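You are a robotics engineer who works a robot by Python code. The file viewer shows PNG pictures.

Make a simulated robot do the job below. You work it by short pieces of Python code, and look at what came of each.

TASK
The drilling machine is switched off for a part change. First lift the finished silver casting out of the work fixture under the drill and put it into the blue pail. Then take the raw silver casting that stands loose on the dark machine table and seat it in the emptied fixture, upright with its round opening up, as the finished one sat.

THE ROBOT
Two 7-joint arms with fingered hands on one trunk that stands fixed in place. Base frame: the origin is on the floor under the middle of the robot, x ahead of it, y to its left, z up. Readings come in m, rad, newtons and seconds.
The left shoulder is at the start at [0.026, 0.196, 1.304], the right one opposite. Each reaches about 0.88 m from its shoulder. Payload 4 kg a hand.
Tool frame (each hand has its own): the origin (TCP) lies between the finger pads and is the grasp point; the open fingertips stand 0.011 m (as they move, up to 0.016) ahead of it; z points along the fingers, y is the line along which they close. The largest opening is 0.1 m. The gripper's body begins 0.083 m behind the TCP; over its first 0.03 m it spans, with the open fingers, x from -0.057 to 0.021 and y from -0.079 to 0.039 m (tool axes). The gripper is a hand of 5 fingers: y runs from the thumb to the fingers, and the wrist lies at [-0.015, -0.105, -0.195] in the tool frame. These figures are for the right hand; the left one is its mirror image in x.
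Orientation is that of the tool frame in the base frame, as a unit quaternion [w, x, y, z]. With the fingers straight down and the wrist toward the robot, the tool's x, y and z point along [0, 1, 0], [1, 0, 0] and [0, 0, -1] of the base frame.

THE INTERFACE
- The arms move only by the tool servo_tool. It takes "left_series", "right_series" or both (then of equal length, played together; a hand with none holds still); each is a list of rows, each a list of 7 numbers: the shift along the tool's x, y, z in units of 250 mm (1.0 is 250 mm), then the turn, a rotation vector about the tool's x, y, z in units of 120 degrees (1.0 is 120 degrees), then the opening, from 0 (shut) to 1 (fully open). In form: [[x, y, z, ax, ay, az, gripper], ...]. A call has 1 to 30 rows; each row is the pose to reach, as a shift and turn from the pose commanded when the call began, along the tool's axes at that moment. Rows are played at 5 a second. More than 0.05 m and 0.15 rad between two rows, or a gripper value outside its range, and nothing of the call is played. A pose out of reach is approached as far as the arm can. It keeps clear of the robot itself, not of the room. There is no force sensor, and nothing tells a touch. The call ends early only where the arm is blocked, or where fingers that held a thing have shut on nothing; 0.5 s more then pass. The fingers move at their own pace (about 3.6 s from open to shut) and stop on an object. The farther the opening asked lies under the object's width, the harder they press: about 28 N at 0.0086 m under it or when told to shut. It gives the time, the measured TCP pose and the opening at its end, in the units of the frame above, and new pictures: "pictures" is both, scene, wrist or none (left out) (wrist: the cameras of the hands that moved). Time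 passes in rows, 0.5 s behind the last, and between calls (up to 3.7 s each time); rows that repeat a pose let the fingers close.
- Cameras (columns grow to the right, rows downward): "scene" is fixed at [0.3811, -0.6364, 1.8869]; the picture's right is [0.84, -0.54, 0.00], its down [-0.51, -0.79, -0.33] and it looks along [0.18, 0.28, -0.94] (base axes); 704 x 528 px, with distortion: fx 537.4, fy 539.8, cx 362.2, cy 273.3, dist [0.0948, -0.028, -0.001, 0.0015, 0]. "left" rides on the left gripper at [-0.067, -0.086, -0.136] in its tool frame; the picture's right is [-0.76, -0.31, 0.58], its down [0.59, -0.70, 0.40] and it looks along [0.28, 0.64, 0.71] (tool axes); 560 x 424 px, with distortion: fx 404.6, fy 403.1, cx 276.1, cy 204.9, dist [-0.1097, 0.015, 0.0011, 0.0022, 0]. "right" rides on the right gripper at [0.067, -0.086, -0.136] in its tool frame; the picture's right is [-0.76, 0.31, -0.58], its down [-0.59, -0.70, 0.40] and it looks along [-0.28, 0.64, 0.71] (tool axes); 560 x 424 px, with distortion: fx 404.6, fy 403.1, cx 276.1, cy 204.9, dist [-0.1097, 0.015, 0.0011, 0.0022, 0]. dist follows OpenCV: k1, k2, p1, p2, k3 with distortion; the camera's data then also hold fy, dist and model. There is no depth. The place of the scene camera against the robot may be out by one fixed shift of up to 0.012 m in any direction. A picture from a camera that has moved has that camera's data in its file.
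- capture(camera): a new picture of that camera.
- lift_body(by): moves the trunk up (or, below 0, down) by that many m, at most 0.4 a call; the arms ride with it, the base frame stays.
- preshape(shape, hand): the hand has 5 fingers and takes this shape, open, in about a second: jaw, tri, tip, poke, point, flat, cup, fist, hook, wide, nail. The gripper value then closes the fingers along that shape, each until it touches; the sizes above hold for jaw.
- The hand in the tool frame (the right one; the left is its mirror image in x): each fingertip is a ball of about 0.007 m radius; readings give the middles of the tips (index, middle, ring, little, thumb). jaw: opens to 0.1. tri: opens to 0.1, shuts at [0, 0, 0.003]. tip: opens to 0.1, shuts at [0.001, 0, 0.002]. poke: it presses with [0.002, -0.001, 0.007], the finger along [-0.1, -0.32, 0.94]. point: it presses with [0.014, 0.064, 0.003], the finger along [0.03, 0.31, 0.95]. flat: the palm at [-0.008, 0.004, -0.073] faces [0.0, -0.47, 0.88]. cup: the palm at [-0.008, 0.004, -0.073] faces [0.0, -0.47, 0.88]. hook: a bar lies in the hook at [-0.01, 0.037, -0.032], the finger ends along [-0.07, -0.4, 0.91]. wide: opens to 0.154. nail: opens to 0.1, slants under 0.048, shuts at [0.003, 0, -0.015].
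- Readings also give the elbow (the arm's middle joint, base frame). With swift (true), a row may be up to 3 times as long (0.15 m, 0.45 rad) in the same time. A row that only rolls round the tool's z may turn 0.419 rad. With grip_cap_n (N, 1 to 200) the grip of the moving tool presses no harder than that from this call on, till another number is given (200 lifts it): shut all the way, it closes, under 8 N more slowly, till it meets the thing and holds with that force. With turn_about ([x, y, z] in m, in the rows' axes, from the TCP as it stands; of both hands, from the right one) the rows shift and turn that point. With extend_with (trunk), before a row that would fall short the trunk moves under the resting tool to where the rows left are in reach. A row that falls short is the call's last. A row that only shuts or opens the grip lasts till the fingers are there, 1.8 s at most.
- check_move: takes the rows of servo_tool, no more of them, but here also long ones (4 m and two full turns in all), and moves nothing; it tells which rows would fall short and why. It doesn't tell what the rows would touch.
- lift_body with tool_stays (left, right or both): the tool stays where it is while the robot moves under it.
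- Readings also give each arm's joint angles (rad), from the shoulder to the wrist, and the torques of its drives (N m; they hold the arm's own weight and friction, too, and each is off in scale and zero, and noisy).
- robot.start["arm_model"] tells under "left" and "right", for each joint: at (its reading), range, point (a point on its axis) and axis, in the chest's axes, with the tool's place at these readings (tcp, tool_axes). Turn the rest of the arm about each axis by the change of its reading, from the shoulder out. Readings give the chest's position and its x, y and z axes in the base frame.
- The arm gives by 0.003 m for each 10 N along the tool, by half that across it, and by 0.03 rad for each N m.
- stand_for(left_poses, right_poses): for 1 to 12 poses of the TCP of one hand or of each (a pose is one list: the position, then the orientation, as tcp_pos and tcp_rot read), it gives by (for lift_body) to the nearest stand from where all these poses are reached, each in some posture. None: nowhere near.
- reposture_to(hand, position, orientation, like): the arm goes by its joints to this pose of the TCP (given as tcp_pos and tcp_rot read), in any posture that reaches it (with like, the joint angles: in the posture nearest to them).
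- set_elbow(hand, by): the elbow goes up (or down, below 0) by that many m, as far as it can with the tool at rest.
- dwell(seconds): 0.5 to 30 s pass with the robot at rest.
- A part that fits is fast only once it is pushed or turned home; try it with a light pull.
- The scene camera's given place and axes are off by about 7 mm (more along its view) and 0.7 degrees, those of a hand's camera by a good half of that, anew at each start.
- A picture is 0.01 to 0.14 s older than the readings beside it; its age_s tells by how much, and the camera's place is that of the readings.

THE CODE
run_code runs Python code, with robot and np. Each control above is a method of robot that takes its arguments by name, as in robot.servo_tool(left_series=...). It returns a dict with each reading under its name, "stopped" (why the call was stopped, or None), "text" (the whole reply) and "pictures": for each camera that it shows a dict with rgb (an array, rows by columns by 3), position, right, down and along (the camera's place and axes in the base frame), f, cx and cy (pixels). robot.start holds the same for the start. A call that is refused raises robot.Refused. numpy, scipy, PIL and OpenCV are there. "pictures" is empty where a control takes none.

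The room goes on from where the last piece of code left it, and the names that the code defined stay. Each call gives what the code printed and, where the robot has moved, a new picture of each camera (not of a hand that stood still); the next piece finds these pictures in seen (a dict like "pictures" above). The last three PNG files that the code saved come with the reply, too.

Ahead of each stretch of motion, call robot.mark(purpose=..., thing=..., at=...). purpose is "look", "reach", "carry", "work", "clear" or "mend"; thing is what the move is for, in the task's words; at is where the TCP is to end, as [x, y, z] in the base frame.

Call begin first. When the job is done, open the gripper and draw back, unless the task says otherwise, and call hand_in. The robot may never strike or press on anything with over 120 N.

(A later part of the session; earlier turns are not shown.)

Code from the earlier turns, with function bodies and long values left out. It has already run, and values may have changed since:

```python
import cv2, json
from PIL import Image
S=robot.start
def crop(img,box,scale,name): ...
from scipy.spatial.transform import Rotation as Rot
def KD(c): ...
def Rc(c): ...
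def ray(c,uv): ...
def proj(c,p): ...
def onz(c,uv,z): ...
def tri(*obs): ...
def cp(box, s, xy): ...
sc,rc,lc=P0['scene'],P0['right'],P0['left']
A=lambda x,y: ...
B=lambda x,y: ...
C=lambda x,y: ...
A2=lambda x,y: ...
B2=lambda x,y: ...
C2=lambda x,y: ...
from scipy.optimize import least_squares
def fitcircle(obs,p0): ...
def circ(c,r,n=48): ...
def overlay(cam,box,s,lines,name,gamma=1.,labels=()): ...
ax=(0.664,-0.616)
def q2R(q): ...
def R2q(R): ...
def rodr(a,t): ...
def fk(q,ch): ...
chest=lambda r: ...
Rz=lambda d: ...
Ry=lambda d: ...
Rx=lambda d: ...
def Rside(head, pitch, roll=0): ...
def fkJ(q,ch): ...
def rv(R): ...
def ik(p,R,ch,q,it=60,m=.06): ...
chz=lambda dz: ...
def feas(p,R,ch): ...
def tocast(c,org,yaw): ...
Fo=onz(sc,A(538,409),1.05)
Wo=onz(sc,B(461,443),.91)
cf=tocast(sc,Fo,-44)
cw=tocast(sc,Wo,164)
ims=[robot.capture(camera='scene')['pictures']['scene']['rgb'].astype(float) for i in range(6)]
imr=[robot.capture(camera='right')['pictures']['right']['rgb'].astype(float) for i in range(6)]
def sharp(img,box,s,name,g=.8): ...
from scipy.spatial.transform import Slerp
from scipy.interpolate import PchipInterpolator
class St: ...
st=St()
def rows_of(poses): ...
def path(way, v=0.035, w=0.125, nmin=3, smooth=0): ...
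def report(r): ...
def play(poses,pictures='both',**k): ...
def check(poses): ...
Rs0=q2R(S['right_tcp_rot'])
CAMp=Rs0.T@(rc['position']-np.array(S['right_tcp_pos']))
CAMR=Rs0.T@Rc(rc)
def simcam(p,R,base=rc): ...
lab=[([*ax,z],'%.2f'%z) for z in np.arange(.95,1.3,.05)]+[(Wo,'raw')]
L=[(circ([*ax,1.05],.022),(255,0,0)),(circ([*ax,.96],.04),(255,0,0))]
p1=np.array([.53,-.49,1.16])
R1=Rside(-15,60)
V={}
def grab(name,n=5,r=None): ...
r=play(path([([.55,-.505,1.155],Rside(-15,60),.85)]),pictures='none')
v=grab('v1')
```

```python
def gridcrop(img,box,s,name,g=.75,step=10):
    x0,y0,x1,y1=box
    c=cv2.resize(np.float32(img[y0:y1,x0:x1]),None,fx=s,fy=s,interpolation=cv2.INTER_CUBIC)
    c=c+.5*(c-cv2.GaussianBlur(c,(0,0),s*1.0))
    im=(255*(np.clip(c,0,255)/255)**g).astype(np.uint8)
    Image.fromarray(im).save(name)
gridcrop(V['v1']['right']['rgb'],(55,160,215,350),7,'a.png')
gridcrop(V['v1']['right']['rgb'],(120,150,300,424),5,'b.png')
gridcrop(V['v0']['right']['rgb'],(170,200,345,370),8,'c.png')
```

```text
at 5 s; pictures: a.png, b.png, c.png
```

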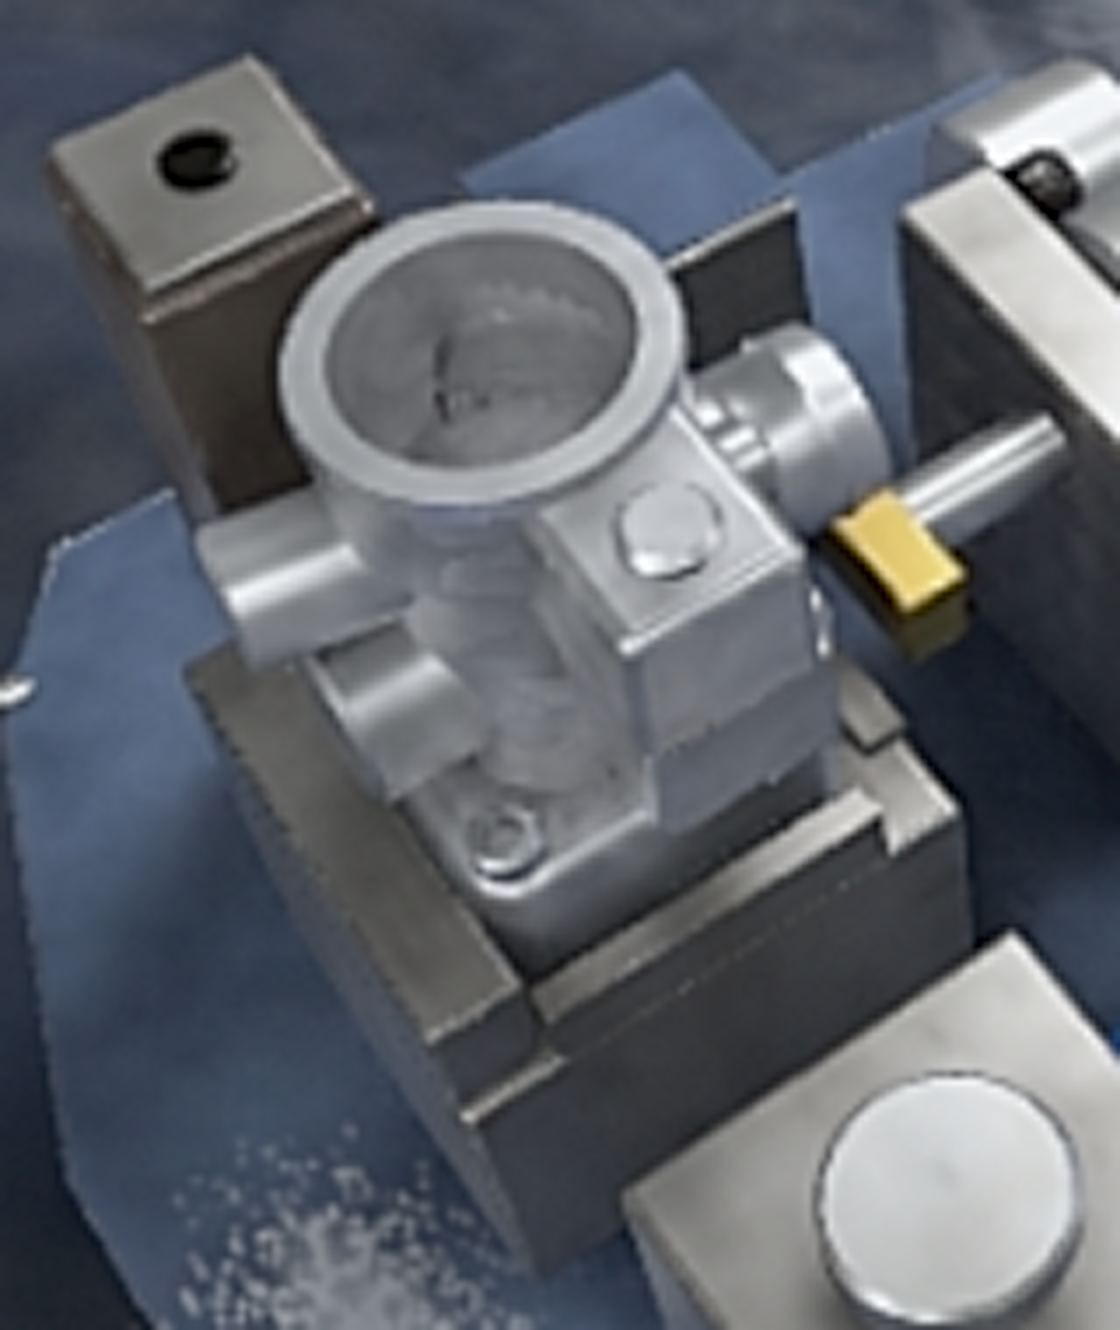

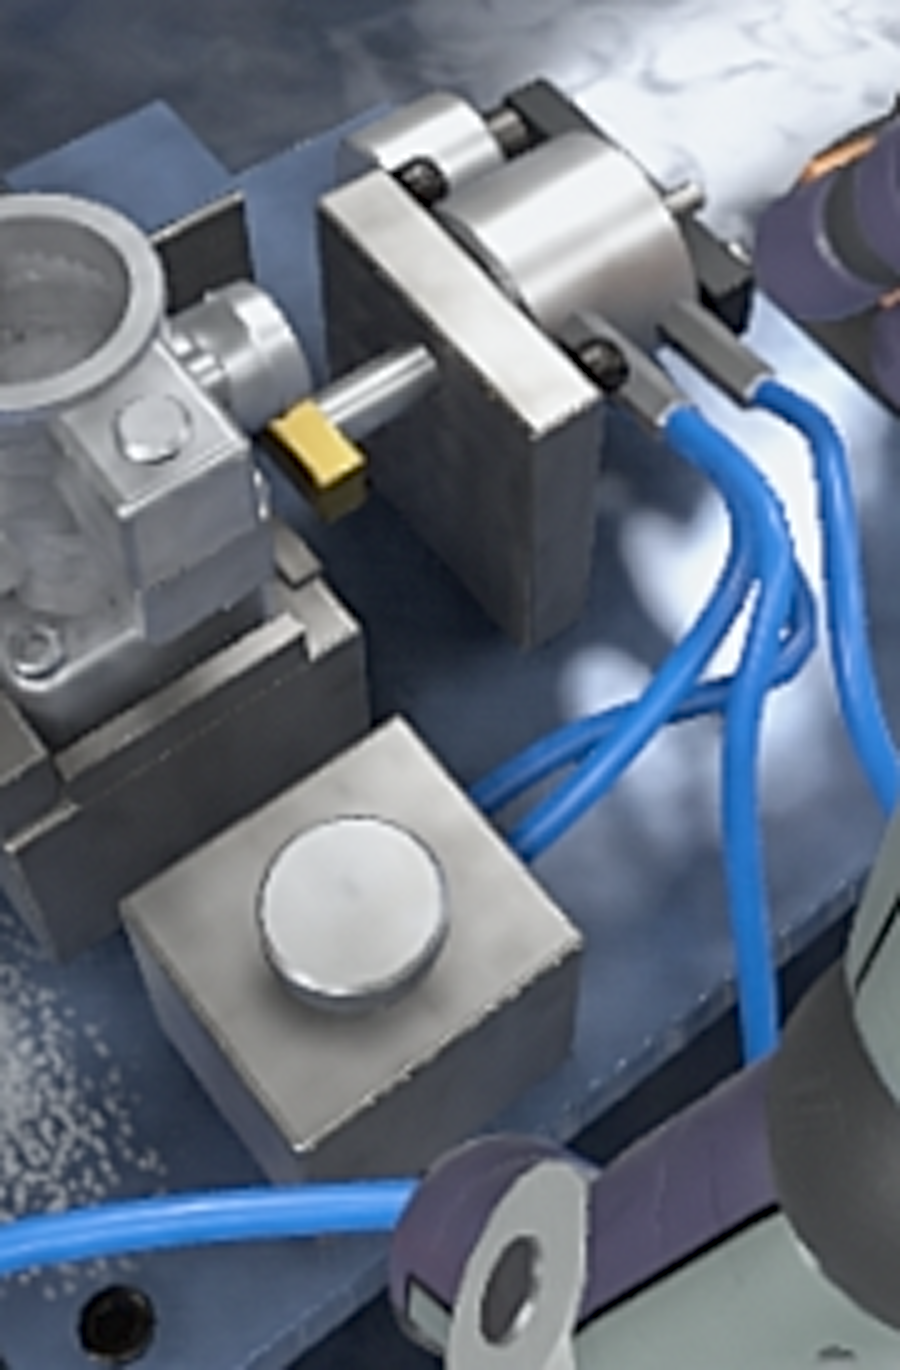

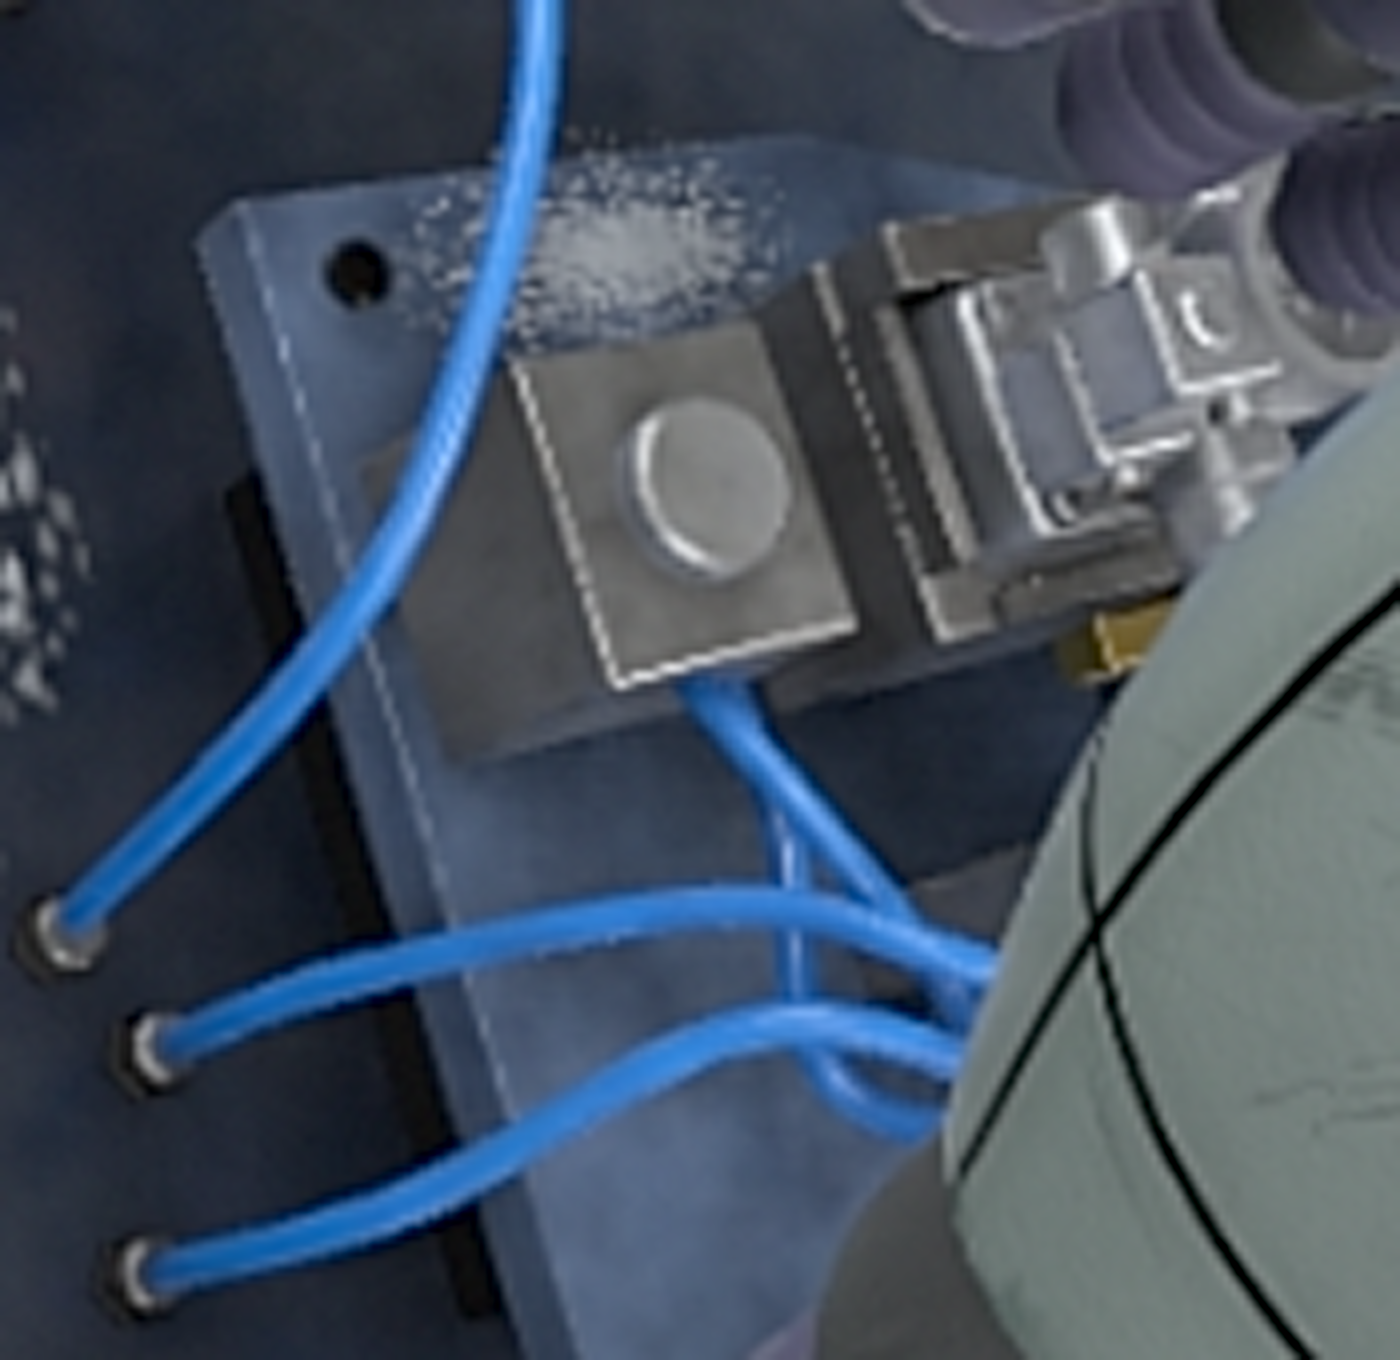

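```python
gridcrop(V['v0']['scene']['rgb'],(420,300,570,450),9,'d.png')
gridcrop(V['v1']['right']['rgb'],(180,130,400,424),4,'e.png')
```

```text
at 5 s; pictures: d.png, e.png
```

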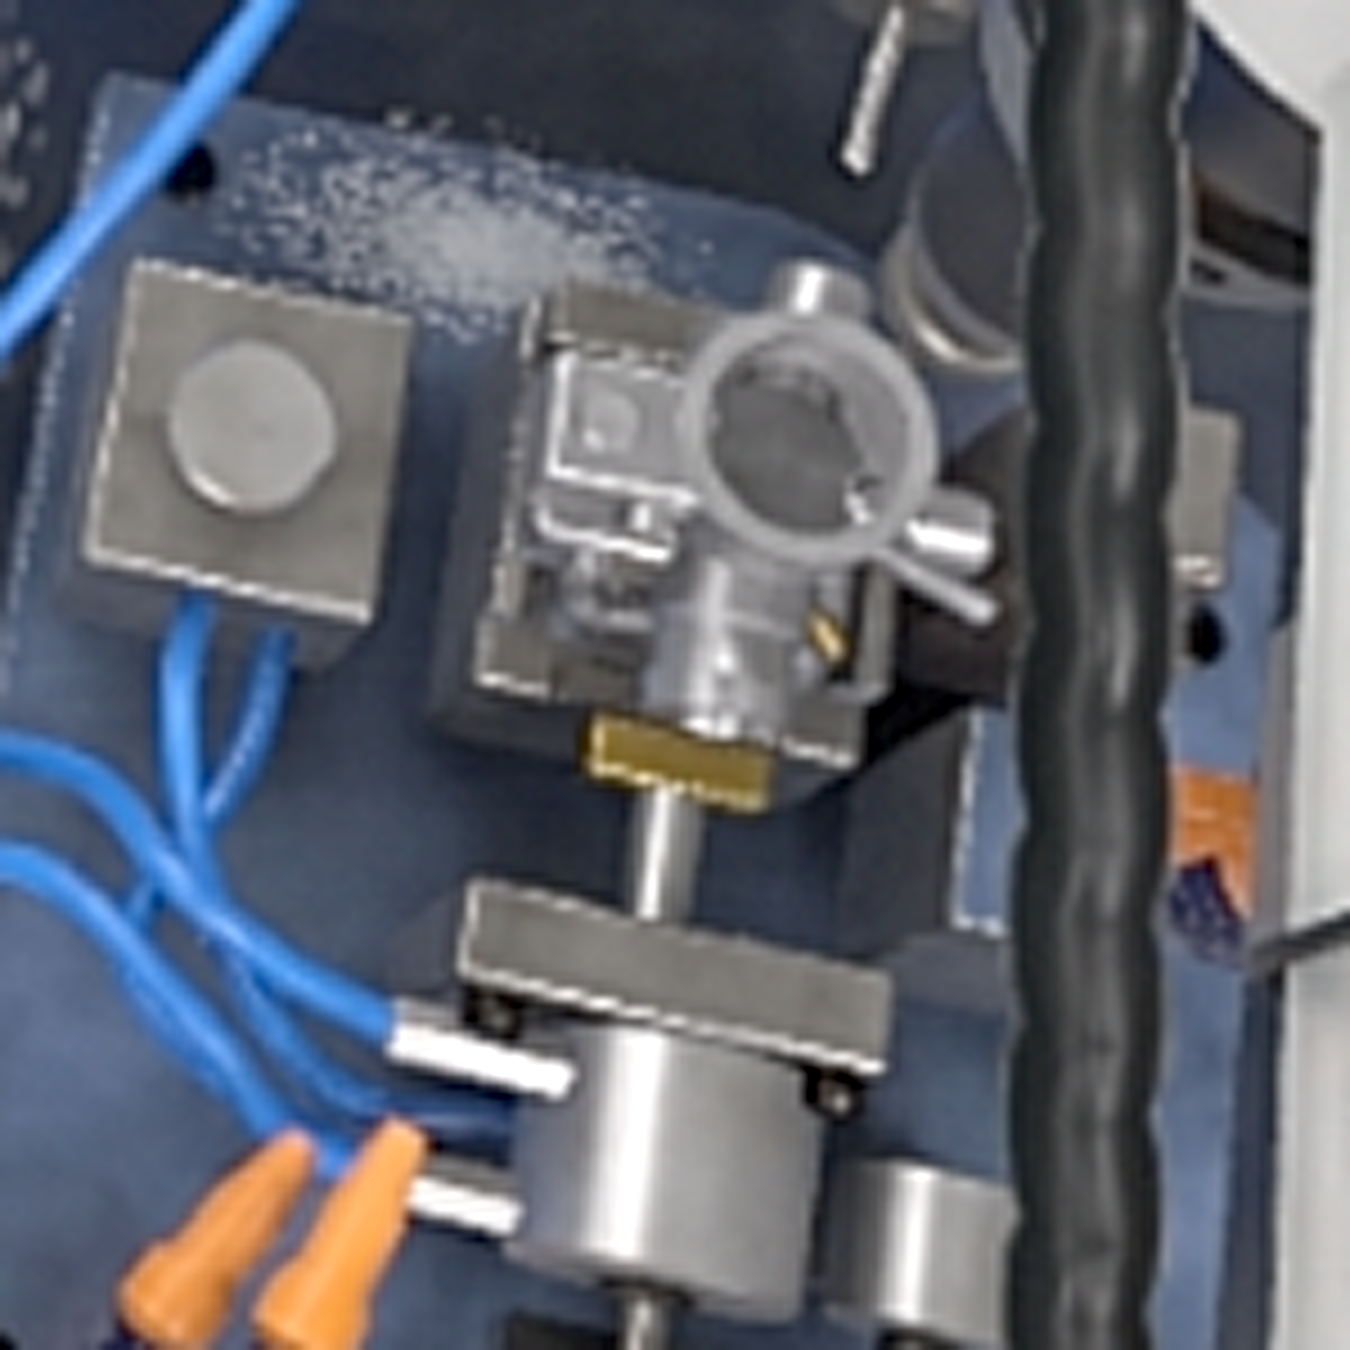

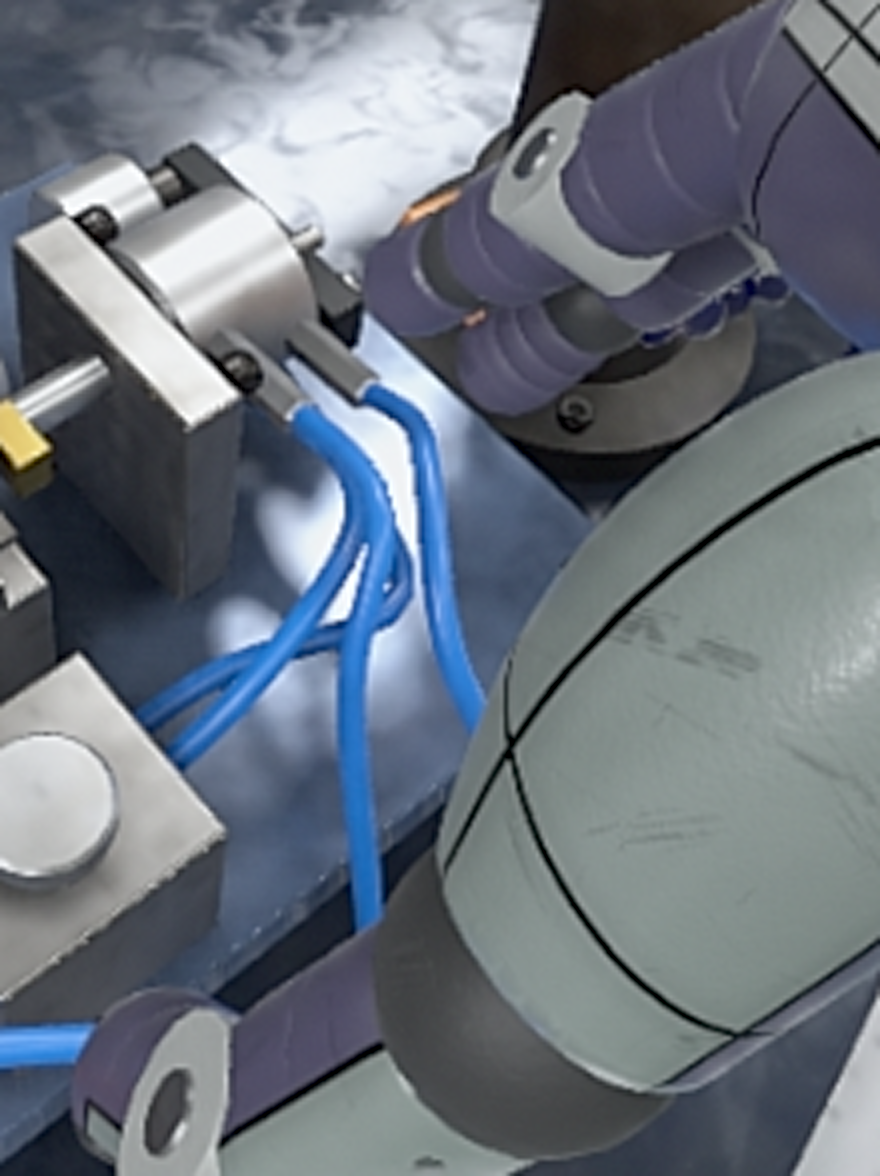

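```python
a1=lambda x,y:cp((55,160),7,(x,y)); b1=lambda x,y:cp((120,150),5,(x,y)); c0=lambda x,y:cp((170,200),8,(x,y)); ds=lambda x,y:cp((420,300),9,(x,y)); f1=lambda x,y:cp((0,0),3.5,(x,y)); e1=lambda x,y:cp((180,130),4,(x,y))
OBS={
'hole':{'s':ds(184,171),'v0':c0(357,272),'v1':b1(116,1323)},
'disc':{'s':ds(253,424),'v0':c0(713,487),'v1':b1(351,906)},
'b1':{'s':ds(135,262),'v0':c0(515,364),'v1':b1(300,1149)},
'b2':{'s':ds(86,553),'v0':c0(618,686),'v1':b1(581,939)},
'b3':{'s':ds(370,617),'v0':c0(854,627),'v1':b1(399,714)},
'b4':{'s':ds(412,320),'v0':c0(753,321),'v1':b1(121,905)},
'f1':{'s':ds(479,680),'v0':c0(942,640),'v1':a1(957,809)},
'f2':{'v0':c0(818,267),'v1':a1(469,1117)},
'w1':{'v0':c0(886,228),'v1':a1(431,1039),'s':ds(560,282)},
'lugd':{'s':ds(610,420),'v0':c0(1210,314),'v1':a1(668,526)},
'lug1':{'s':ds(553,471),'v0':c0(1178,389),'v1':a1(797,551)},
'lug2':{'s':ds(566,360),'v0':c0(1138,271),'v1':a1(628,649)},
'ring':{'s':ds(807,434),'v1':a1(482,348)},
'p1':{'s':ds(474,884),'v1':b1(533,436)},
'p2':{'s':ds(461,972),'v1':b1(600,396)},
'p3':{'s':ds(890,974),'v1':b1(321,200)},
'hdrill':{'s':ds(855,172),'v1':a1(34,686)},
'y1':{'s':ds(593,771),'v1':a1(965,573),'v0':c0(1115,668)},
'y2':{'s':ds(601,720),'v1':a1(907,608),'v0':c0(1099,620)},
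'noz':{'s':B2(637,128),'v0':C(470,124),'v1':f1(46,1229)},
'hose1':{'s':B2(280,491),'v0':c0(70,934)},
'hose3':{'s':B2(249,628),'v0':c0(146,1274)},
'pc':{'s':ds(110,74),'v0':c0(241,203)},
'kink':{'s':A2(112,733),'v0':C2(144,219)},
'gb':{'s':A2(678,617),'v0':C2(460,137)},
}
def adj(c,x,local):
    d=dict(c);R=Rc(c)
    d['position']=np.array(c['position'])+(R@x[:3] if local else x[:3])
    M=R@Rot.from_rotvec(x[3:6]).as_matrix(); d['right'],d['down'],d['along']=M.T; return d
cal=np.zeros(12)
def cam(n,x=None):
    x=cal if x is None else x
    if n=='s': return adj(V['v0']['scene'],x[:6],False)
    if n.startswith('s:'): return adj(V[n[2:]]['scene'],x[:6],False)
    return adj(V[n]['right'],x[6:12],True)
LEVEL=[('b1','b2'),('b1','b3'),('b1','b4'),('f1','f2'),('p1','p3'),('hose1','hose3'),('hole','pc')]
TIPS=[]
def BA():
    global cal,PTS
    ks=list(OBS); p0=np.concatenate([tri(*[(cam(n),uv) for n,uv in OBS[k].items()])[0] for k in ks])
    names=set(n for k in ks for n in OBS[k])|set(t[0] for t in TIPS)
    def f(x):
        cs={n:cam(n,x) for n in names};P=dict(zip(ks,x[12:].reshape(-1,3)));r=[]
        for n in sorted(names):
            kk=[k for k in ks if n in OBS[k]]
            if kk: r+=list(((proj(cs[n],[P[k] for k in kk])-[OBS[k][n] for k in kk])/.45).ravel())
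        for n,p,uv,sg in TIPS: r+=list((proj(cs[n],p)[0]-uv)/sg)
        r+=[(P[a][2]-P[b][2])/.0005 for a,b in LEVEL]
        r+=list(x[:3]/.008)+list(x[3:6]/.009)+list(x[6:9]/.003)+list(x[9:12]/.005)
        return np.array(r)
    s=least_squares(f,np.r_[cal,p0],loss='soft_l1',x_scale=.001); cal=s.x[:12];PTS=dict(zip(ks,s.x[12:].reshape(-1,3)))
    sd=np.sqrt(np.diag(np.linalg.inv(s.jac.T@s.jac)))
    print('cal',cal*1000,'\nsd',sd[:15]*1000,'rms',np.sqrt(np.mean(s.fun**2)))
    for k in ks: print(k,PTS[k],{n:round(float(np.linalg.norm(proj(cam(n),PTS[k])[0]-uv)),1) for n,uv in OBS[k].items()})
BA()
def ball(c,p,r):
    d=p-c['position'];d/=np.linalg.norm(d);a=np.cross(d,[0,0,1]);a/=np.linalg.norm(a);b=np.cross(d,a);t=np.linspace(0,6.284,40)
    return p+r*(np.outer(np.cos(t),a)+np.outer(np.sin(t),b))
def tipsw(n): v=V[n];return v['tcp']+v['tips']@v['R'].T
overlay(cam('v1'),(180,130,400,424),4,[(ball(cam('v1'),p,.007),(255,0,0)) for p in tipsw('v1')],'a.png',.7)
overlay(cam('s:v1'),(360,250,460,370),9,[(ball(cam('s'),p,.007),(255,0,0)) for p in tipsw('v1')],'b.png',.7)
overlay(cam('s'),(270,240,360,330),10,[(ball(cam('s'),p,.007),(255,0,0)) for p in tipsw('v0')],'c.png',.7)
```

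```text
cal [-5.9634  0.0293  2.5697  2.2897 -0.1044  0.2956  0.3824 -1.7127  1.4648  0.6945 -1.8159 -0.8008] 
sd [4.5224 4.1576 4.7707 3.6962 5.1495 4.8004 1.9577 1.9886 2.9663 2.9635 3.5972 4.141  1.7815 1.1159 5.3156] rms 0.4542297329451113
hole [ 0.6396 -0.4977  0.9055] {'s': 0.3, 'v0': 0.3, 'v1': 0.1}
disc [ 0.6028 -0.5547  0.9733] {'s': 0.3, 'v0': 0.7, 'v1': 0.2}
b1 [ 0.6048 -0.5158  0.9648] {'s': 0.3, 'v0': 0.2, 'v1': 0.3}
b2 [ 0.5636 -0.5566  0.9648] {'s': 0.2, 'v0': 0.5, 'v1': 0.2}
b3 [ 0.6016 -0.5955  0.9648] {'s': 0.3, 'v0': 0.4, 'v1': 0.2}
b4 [ 0.6429 -0.5534  0.9648] {'s': 0.1, 'v0': 0.1, 'v1': 0.0}
f1 [ 0.613  -0.6154  0.96  ] {'s': 0.2, 'v0': 0.1, 'v1': 0.1}
f2 [ 0.666  -0.5631  0.9601] {'v0': 0.1, 'v1': 0.1}
w1 [ 0.6669 -0.564   0.9806] {'v0': 0.1, 'v1': 0.1, 's': 0.3}
lugd [ 0.6361 -0.5939  1.0518] {'s': 0.1, 'v0': 0.2, 'v1': 0.1}
lug1 [ 0.623  -0.5957  1.0472] {'s': 0.3, 'v0': 0.5, 'v1': 0.2}
lug2 [ 0.6378 -0.5809  1.0471] {'s': 0.3, 'v0': 0.3, 'v1': 0.1}
ring [ 0.6623 -0.6142  1.0528] {'s': 0.2, 'v1': 0.1}
p1 [ 0.5835 -0.6444  0.9891] {'s': 0.3, 'v1': 0.2}
p2 [ 0.572  -0.6558  0.9887] {'s': 0.1, 'v1': 0.1}
p3 [ 0.6349 -0.6971  0.9892] {'s': 0.7, 'v1': 0.3}
hdrill [ 0.7091 -0.5802  1.0252] {'s': 0.2, 'v1': 0.1}
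y1 [ 0.6155 -0.6401  0.9811] {'s': 0.1, 'v1': 0.1, 'v0': 0.2}
y2 [ 0.6222 -0.6336  0.981 ] {'s': 0.1, 'v1': 0.2, 'v0': 0.2}
noz [ 0.7161 -0.505   1.0207] {'s': 0.7, 'v0': 1.1, 'v1': 0.3}
hose1 [ 0.5313 -0.5311  0.8192] {'s': 0.3, 'v0': 0.2}
hose3 [ 0.4819 -0.576   0.8191] {'s': 0.2, 'v0': 0.2}
pc [ 0.6379 -0.4714  0.9054] {'s': 0.3, 'v0': 0.3}
kink [ 0.6488 -0.1963  0.957 ] {'s': 0.1, 'v0': 0.1}
gb [ 0.9787 -0.2563  0.8516] {'s': 0.1, 'v0': 0.1}
at 5 s; pictures: a.png, b.png, c.png
```

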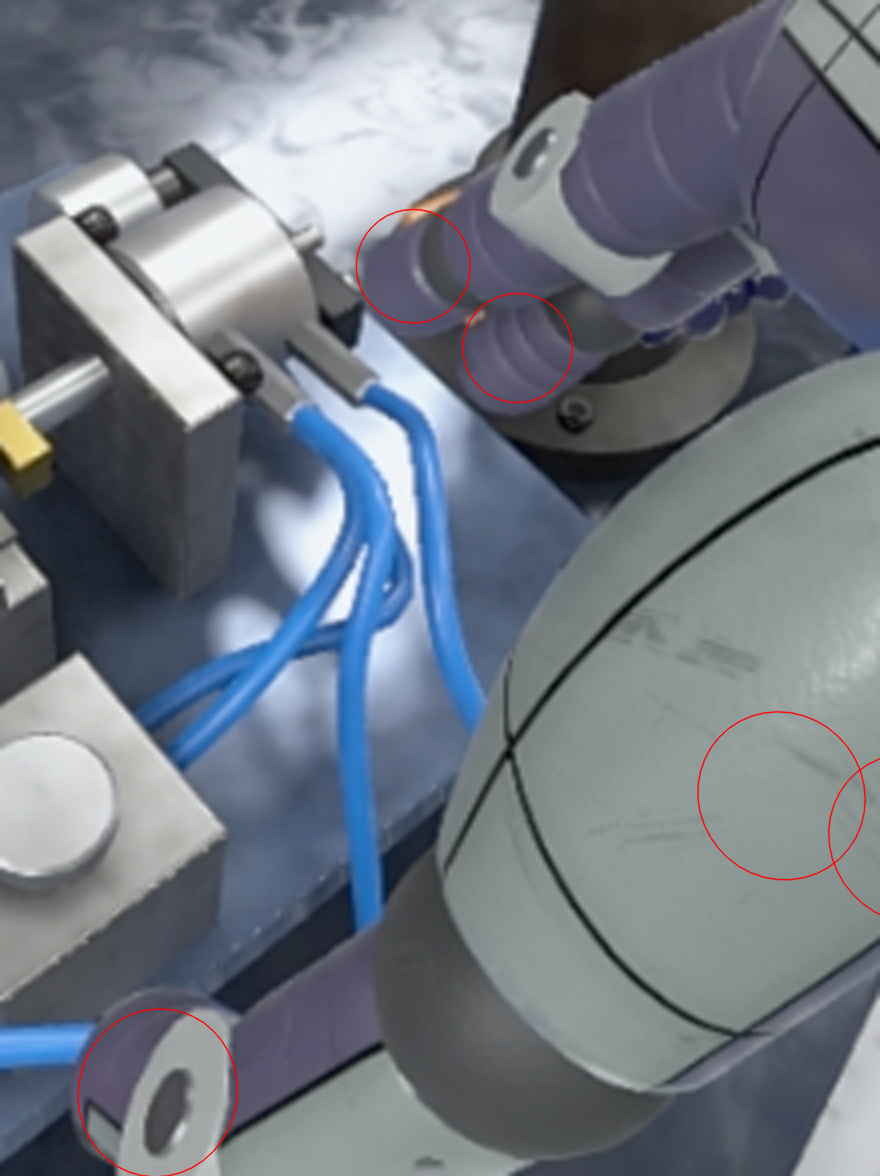

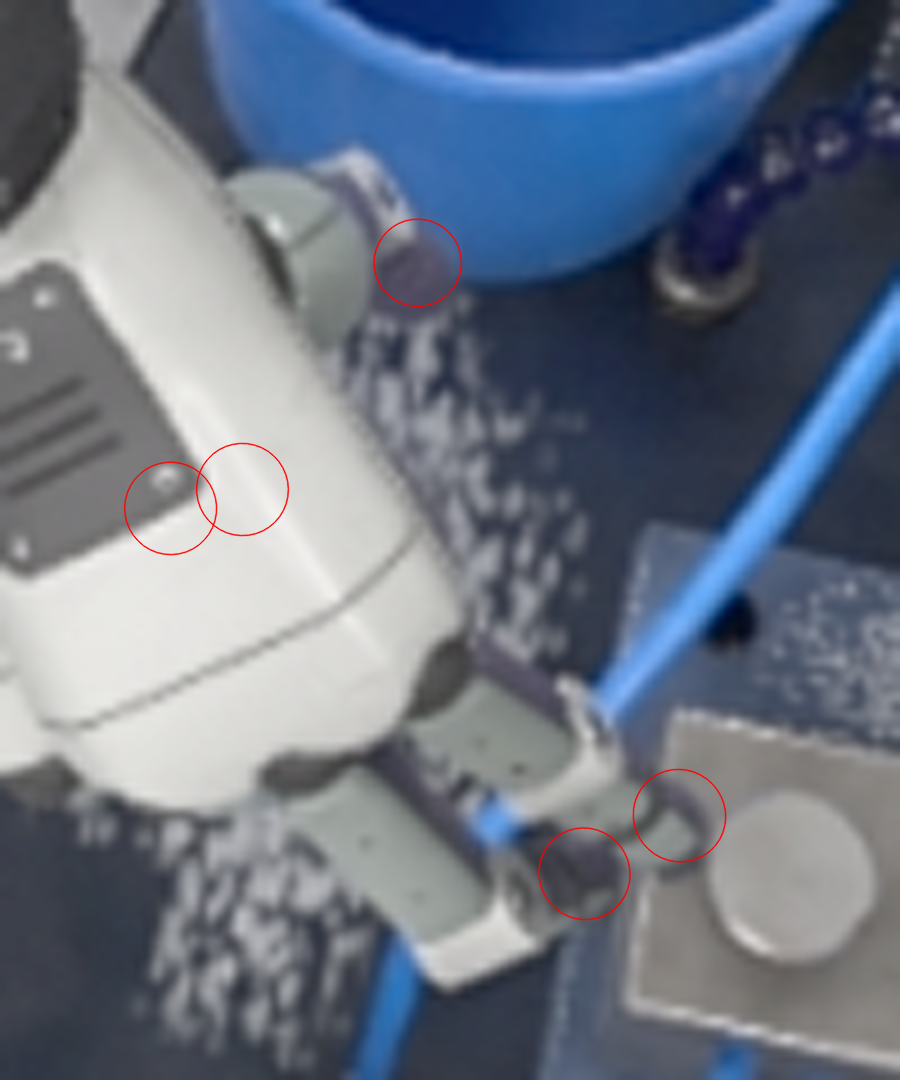

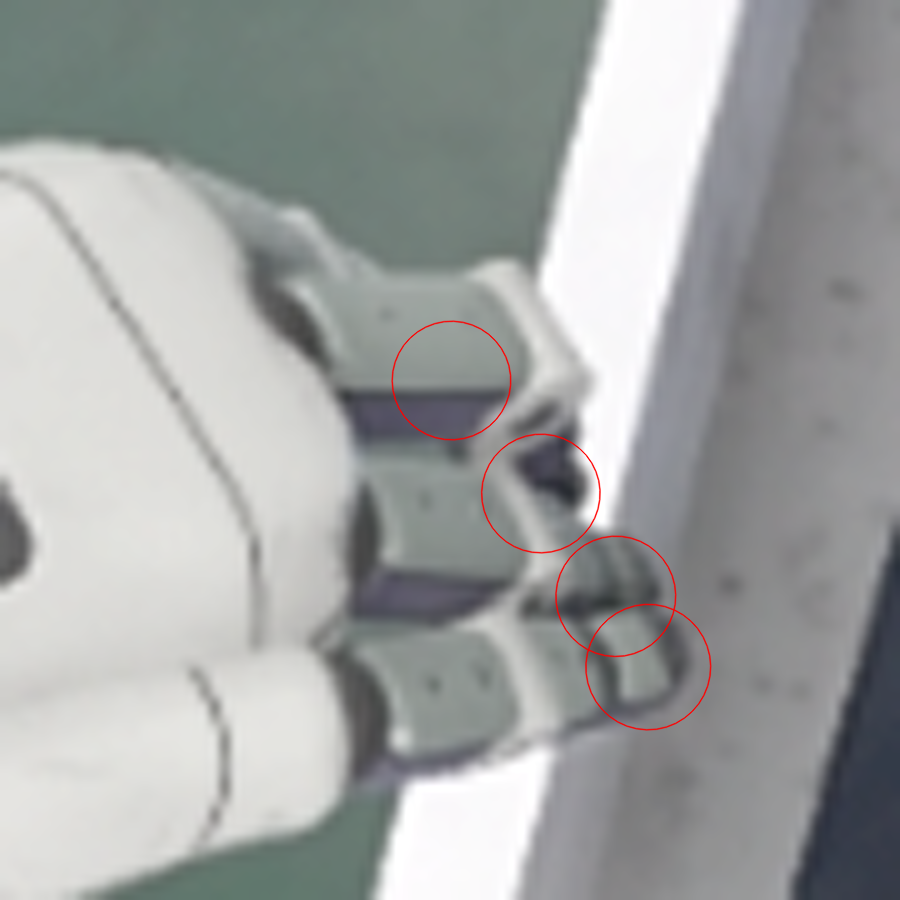

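```python
t1=tipsw('v1');t0=tipsw('v0')
TIPS[:]=[('v1',t1[0],np.array(e1(418,279)),2.),('v1',t1[1],np.array(e1(514,360)),2.),('v1',t1[4],np.array(e1(156,1076)),4.),
('s',t1[4],np.array(cp((360,250),9,(415,276))),1.5),('s',t1[0],np.array(cp((360,250),9,(668,828))),1.5),('s',t0[2],np.array(cp((270,240),10,(632,655))),1.5)]
BA()
O=PTS['ring'].copy(); d=PTS['f2']-PTS['f1']; YAW=np.degrees(np.arctan2(d[1],d[0]))-90; print(YAW)
M=lambda p:Rz(YAW).T@(p-[O[0],O[1],0]); Mi=lambda p:np.array(p)@Rz(YAW).T+[O[0],O[1],0]
c1=cam('v1');cs=cam('s')
for k in PTS: print(k,M(PTS[k]))
print('ring',fitcircle([(c1,[a1(279,375),a1(685,330),a1(500,199),a1(460,503)])],[*O,.022])[0], [round(float(np.linalg.norm((onz(c1,a1(*u),O[2])-O))),4) for u in [(279,375),(685,330),(500,199),(460,503),(327,365),(637,330)]])
def onaxis(c,uv,xy):
    o,d=ray(c,uv);t=((np.array(xy)-o[:2])@d[:2])/(d[:2]@d[:2]);return o+t*d
for n,u in [('tip',(379,521)),('bit top',(356,420)),('collar L',(247,335)),('collar R',(420,315)),('collarB L',(258,375)),('big L',(172,200)),('big R',(423,165))]: print(n,M(onaxis(c1,f1(*u),O[:2])))
def onM(c,uv,i,val):
    o,d=ray(c,uv);o=M(o);d=Rz(YAW).T@d;return o+d*(val-o[i])/d[i]
zt=PTS['f2'][2];u0=M(PTS['f2'])[0]
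print('front wall outer top',onM(c1,a1(552,1020),0,u0),onM(c1,a1(882,810),0,u0))
zf=onM(c1,a1(882,810),0,u0)[2]
print('front wall inner top',onM(c1,a1(531,989),2,zf),onM(c1,a1(858,787),2,zf))
print('+v wall',[onM(c1,a1(*u),2,PTS['w1'][2]) for u in[(431,1039),(524,983),(186,669)]])
print('-v wall',[onM(c1,a1(*u),2,zt+.008) for u in[(870,745),(904,722)]])
print('base top corner',tri((c1,a1(505,893)),(cam('v0'),c0(961,296))),M(tri((c1,a1(505,893)),(cam('v0'),c0(961,296)))[0]))
print('small tube',M(tri((c1,a1(213,575)),(cs,ds(826,264)))[0]))
print('lever',M(tri((c1,a1(793,205)),(cs,ds(996,612)))[0]))
print('big tube',M(tri((c1,a1(848,368)),(cs,ds(712,738)))[0]))
print('post',M(tri((c1,a1(50,150)),(cs,ds(1243,418)))[0]))
```

```text
cal [-5.043   2.3578  7.9418 -0.1643 -0.2406  1.4255  0.0691 -2.9915 -1.6984  0.9618  0.0686 -2.1503] 
sd [3.5177 3.3791 4.4774 3.5122 4.2156 4.5411 0.9467 0.9263 1.9828 2.4119 2.5113 4.1416 1.2799 0.8404 3.4508] rms 0.5156833393240772
hole [ 0.6395 -0.4969  0.9077] {'s': 0.2, 'v0': 0.3, 'v1': 0.1}
disc [ 0.6027 -0.554   0.9756] {'s': 0.3, 'v0': 0.7, 'v1': 0.1}
b1 [ 0.6048 -0.5151  0.9671] {'s': 0.3, 'v0': 0.2, 'v1': 0.3}
b2 [ 0.5635 -0.556   0.9671] {'s': 0.2, 'v0': 0.5, 'v1': 0.2}
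b3 [ 0.6016 -0.595   0.9671] {'s': 0.3, 'v0': 0.4, 'v1': 0.2}
b4 [ 0.643  -0.5527  0.9671] {'s': 0.1, 'v0': 0.1, 'v1': 0.0}
f1 [ 0.613  -0.6149  0.9624] {'s': 0.2, 'v0': 0.1, 'v1': 0.1}
f2 [ 0.666  -0.5625  0.9624] {'v0': 0.1, 'v1': 0.0}
w1 [ 0.667  -0.5634  0.9829] {'v0': 0.1, 'v1': 0.1, 's': 0.3}
lugd [ 0.6363 -0.5933  1.0542] {'s': 0.1, 'v0': 0.3, 'v1': 0.2}
lug1 [ 0.6232 -0.5951  1.0496] {'s': 0.4, 'v0': 0.6, 'v1': 0.2}
lug2 [ 0.638  -0.5803  1.0495] {'s': 0.2, 'v0': 0.3, 'v1': 0.1}
ring [ 0.6625 -0.6136  1.0554] {'s': 0.2, 'v1': 0.1}
p1 [ 0.5834 -0.644   0.9915] {'s': 0.3, 'v1': 0.2}
p2 [ 0.5719 -0.6553  0.9912] {'s': 0.1, 'v1': 0.1}
p3 [ 0.635  -0.6968  0.9916] {'s': 0.6, 'v1': 0.3}
hdrill [ 0.7094 -0.5797  1.0274] {'s': 0.2, 'v1': 0.1}
y1 [ 0.6155 -0.6397  0.9836] {'s': 0.1, 'v1': 0.1, 'v0': 0.2}
y2 [ 0.6222 -0.6331  0.9834] {'s': 0.1, 'v1': 0.2, 'v0': 0.2}
noz [ 0.7165 -0.5042  1.0229] {'s': 0.7, 'v0': 1.1, 'v1': 0.3}
hose1 [ 0.5308 -0.5305  0.8219] {'s': 0.2, 'v0': 0.2}
hose3 [ 0.4814 -0.5755  0.8218] {'s': 0.2, 'v0': 0.2}
pc [ 0.6379 -0.4707  0.9076] {'s': 0.4, 'v0': 0.3}
kink [ 0.6495 -0.1944  0.9575] {'s': 0.2, 'v0': 0.1}
gb [ 0.9796 -0.2553  0.8529] {'s': 0.3, 'v0': 0.3}
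-45.29453856225954
hole [-0.0991  0.0657  0.9077]
disc [-0.0844 -0.0006  0.9756]
b1 [-0.1107  0.0283  0.9671]
b2 [-0.1106 -0.0299  0.9671]
b3 [-0.0561 -0.0302  0.9671]
b4 [-0.057   0.0289  0.9671]
f1 [-0.0339 -0.0362  0.9624]
f2 [-0.0339  0.0384  0.9624]
w1 [-0.0325  0.0385  0.9829]
lugd [-0.0328 -0.0044  1.0542]
lug1 [-0.0408 -0.0149  1.0496]
lug2 [-0.0409  0.006   1.0495]
ring [0.     0.     1.0554]
p1 [-0.0341 -0.0776  0.9915]
p2 [-0.0341 -0.0938  0.9912]
p3 [ 0.0397 -0.0781  0.9916]
hdrill [0.0089 0.0572 1.0274]
y1 [-0.0146 -0.0518  0.9836]
y2 [-0.0145 -0.0424  0.9834]
noz [-0.0398  0.1153  1.0229]
hose1 [-0.1517 -0.0351  0.8219]
hose3 [-0.1545 -0.1019  0.8218]
pc [-0.1189  0.083   0.9076]
kink [-0.307   0.2856  0.9575]
gb [-0.0316  0.4774  0.8529]
ring [ 0.5627 -0.4207  1.308   0.    ] [0.022, 0.0225, 0.0225, 0.0215, 0.0168, 0.0171]
tip [-0.     -0.0001  1.1195]
bit top [-0.0001 -0.0004  1.1437]
collar L [0.0032 0.013  1.1654]
collar R [-0.0053 -0.0136  1.1636]
collarB L [0.0032 0.0131 1.1573]
big L [0.004  0.0182 1.1915]
big R [-0.0072 -0.0176  1.1913]
front wall outer top [-0.0339  0.0245  0.9729] [-0.0339 -0.0249  0.9738]
front wall inner top [-0.0291  0.0246  0.9738] [-0.0291 -0.0243  0.9738]
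+v wall [array([-0.0325,  0.0386,  0.9829]), array([-0.0327,  0.0259,  0.9829]), array([0.0338, 0.0388, 0.9829])]
-v wall [array([-0.0227, -0.0301,  0.9704]), array([-0.0224, -0.0358,  0.9704])]
base top corner (array([ 0.6625, -0.5819,  0.9862]), [0.0003, 0.0003]) [-0.0226  0.0223  0.9862]
small tube [0.0034 0.0357 1.0376]
lever [ 0.0223 -0.034   1.0477]
big tube [-0.     -0.0467  1.0167]
post [0.078  0.0242 1.0357]
at 5 s; pictures: none, as the robot has not moved
```

```python
v=V['v1'];TL=lambda p:(p-v['tcp'])@v['R']
sb=lambda x,y:cp((360,250),9,(x,y))
for n,a,b in [('idxPIP side',sb(590,722),e1(537,153)),('thumbIP side',sb(372,185),e1(168,1112)),('seam',sb(421,532),(379,141))]:
    p,e=tri((cs,a),(c1,b));print(n,TL(p),e)
def handmodel(w):
    h=w/2+.007; C_=[]
    def fing(m,t,L1=.043,L2=.042):
        m=np.array(m);t=np.array(t);d=t-m;D=np.linalg.norm(d);d/=D
        a=min((L1**2-L2**2+D*D)/(2*D),L1);n=np.array([0,d[2],-d[1]]);n/=np.linalg.norm(n)
        p=m+a*d+np.sqrt(L1**2-a*a)*n; return [(m,p,.0095),(p,t,.0075)]
    for n,f in [('idx',fing([.011,.027,-.076],[.009,h-.001,.002])),('mid',fing([-.010,.030,-.074],[-.0095,h,.004])),('ring',fing([-.029,.028,-.076],[-.0235,-.016,-.042],L2=.046)),('lit',fing([-.048,.022,-.08],[-.033,-.016,-.048],.04,.042))]:
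        C_+=[(n,*c) for c in f]
    ip=np.array([0,-h-.008,-.026]);mp=np.array([.003,-.032-.35*h,-.058])
    C_+=[('th',np.array([0,-h,.0025]),ip,.008),('th',ip,mp,.01),('th',mp,np.array([.005,-.03,-.1]),.016)]
    for x in(.008,-.01,-.028,-.044):
        C_.append(('palm',np.array([x,.024,-.08]),np.array([x,-.04,-.114]),.015))
    C_+=[('wr',np.array([-.015,-.05,-.125]),np.array([-.015,-.07,-.15]),.036),('wr',np.array([-.015,-.105,-.195]),np.array([-.015,-.105,-.195]),.06),('cam',np.array([.07,-.095,-.146]),np.array([.07,-.095,-.146]),.022)]
    P=[];r=[];N=[]
    for n,a,b,rr in C_:
        for t in np.linspace(0,1,max(1,int(np.linalg.norm(b-a)/.005)+1)): P.append(a+t*(b-a));r.append(rr);N.append(n)
    return np.array(P),np.array(r),np.array(N)
P,r_,N=handmodel(.085);Pw=v['tcp']+P@v['R'].T
k=[i for i in range(0,len(P),2) if N[i] not in('wr','cam','palm')]
overlay(c1,(180,100,560,424),3,[(ball(c1,Pw[i],r_[i]),(255,0,0)) for i in k if P[i,2]>-.08],'a.png',.7)
overlay(cam('s:v1'),(270,170,460,370),6,[(ball(cs,Pw[i],r_[i]),(255,0,0)) for i in list(range(0,len(P),2))+[len(P)-1,len(P)-2]],'b.png',.7)
```

```text
idxPIP side [ 0.0165  0.0354 -0.0371] [0.0013, 0.0013]
thumbIP side [ 0.0092 -0.0582 -0.0236] [0.0019, 0.0019]
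seam [ 0.0202  0.0106 -0.0818] [0.0028, 0.0028]
at 5 s; pictures: a.png, b.png
```

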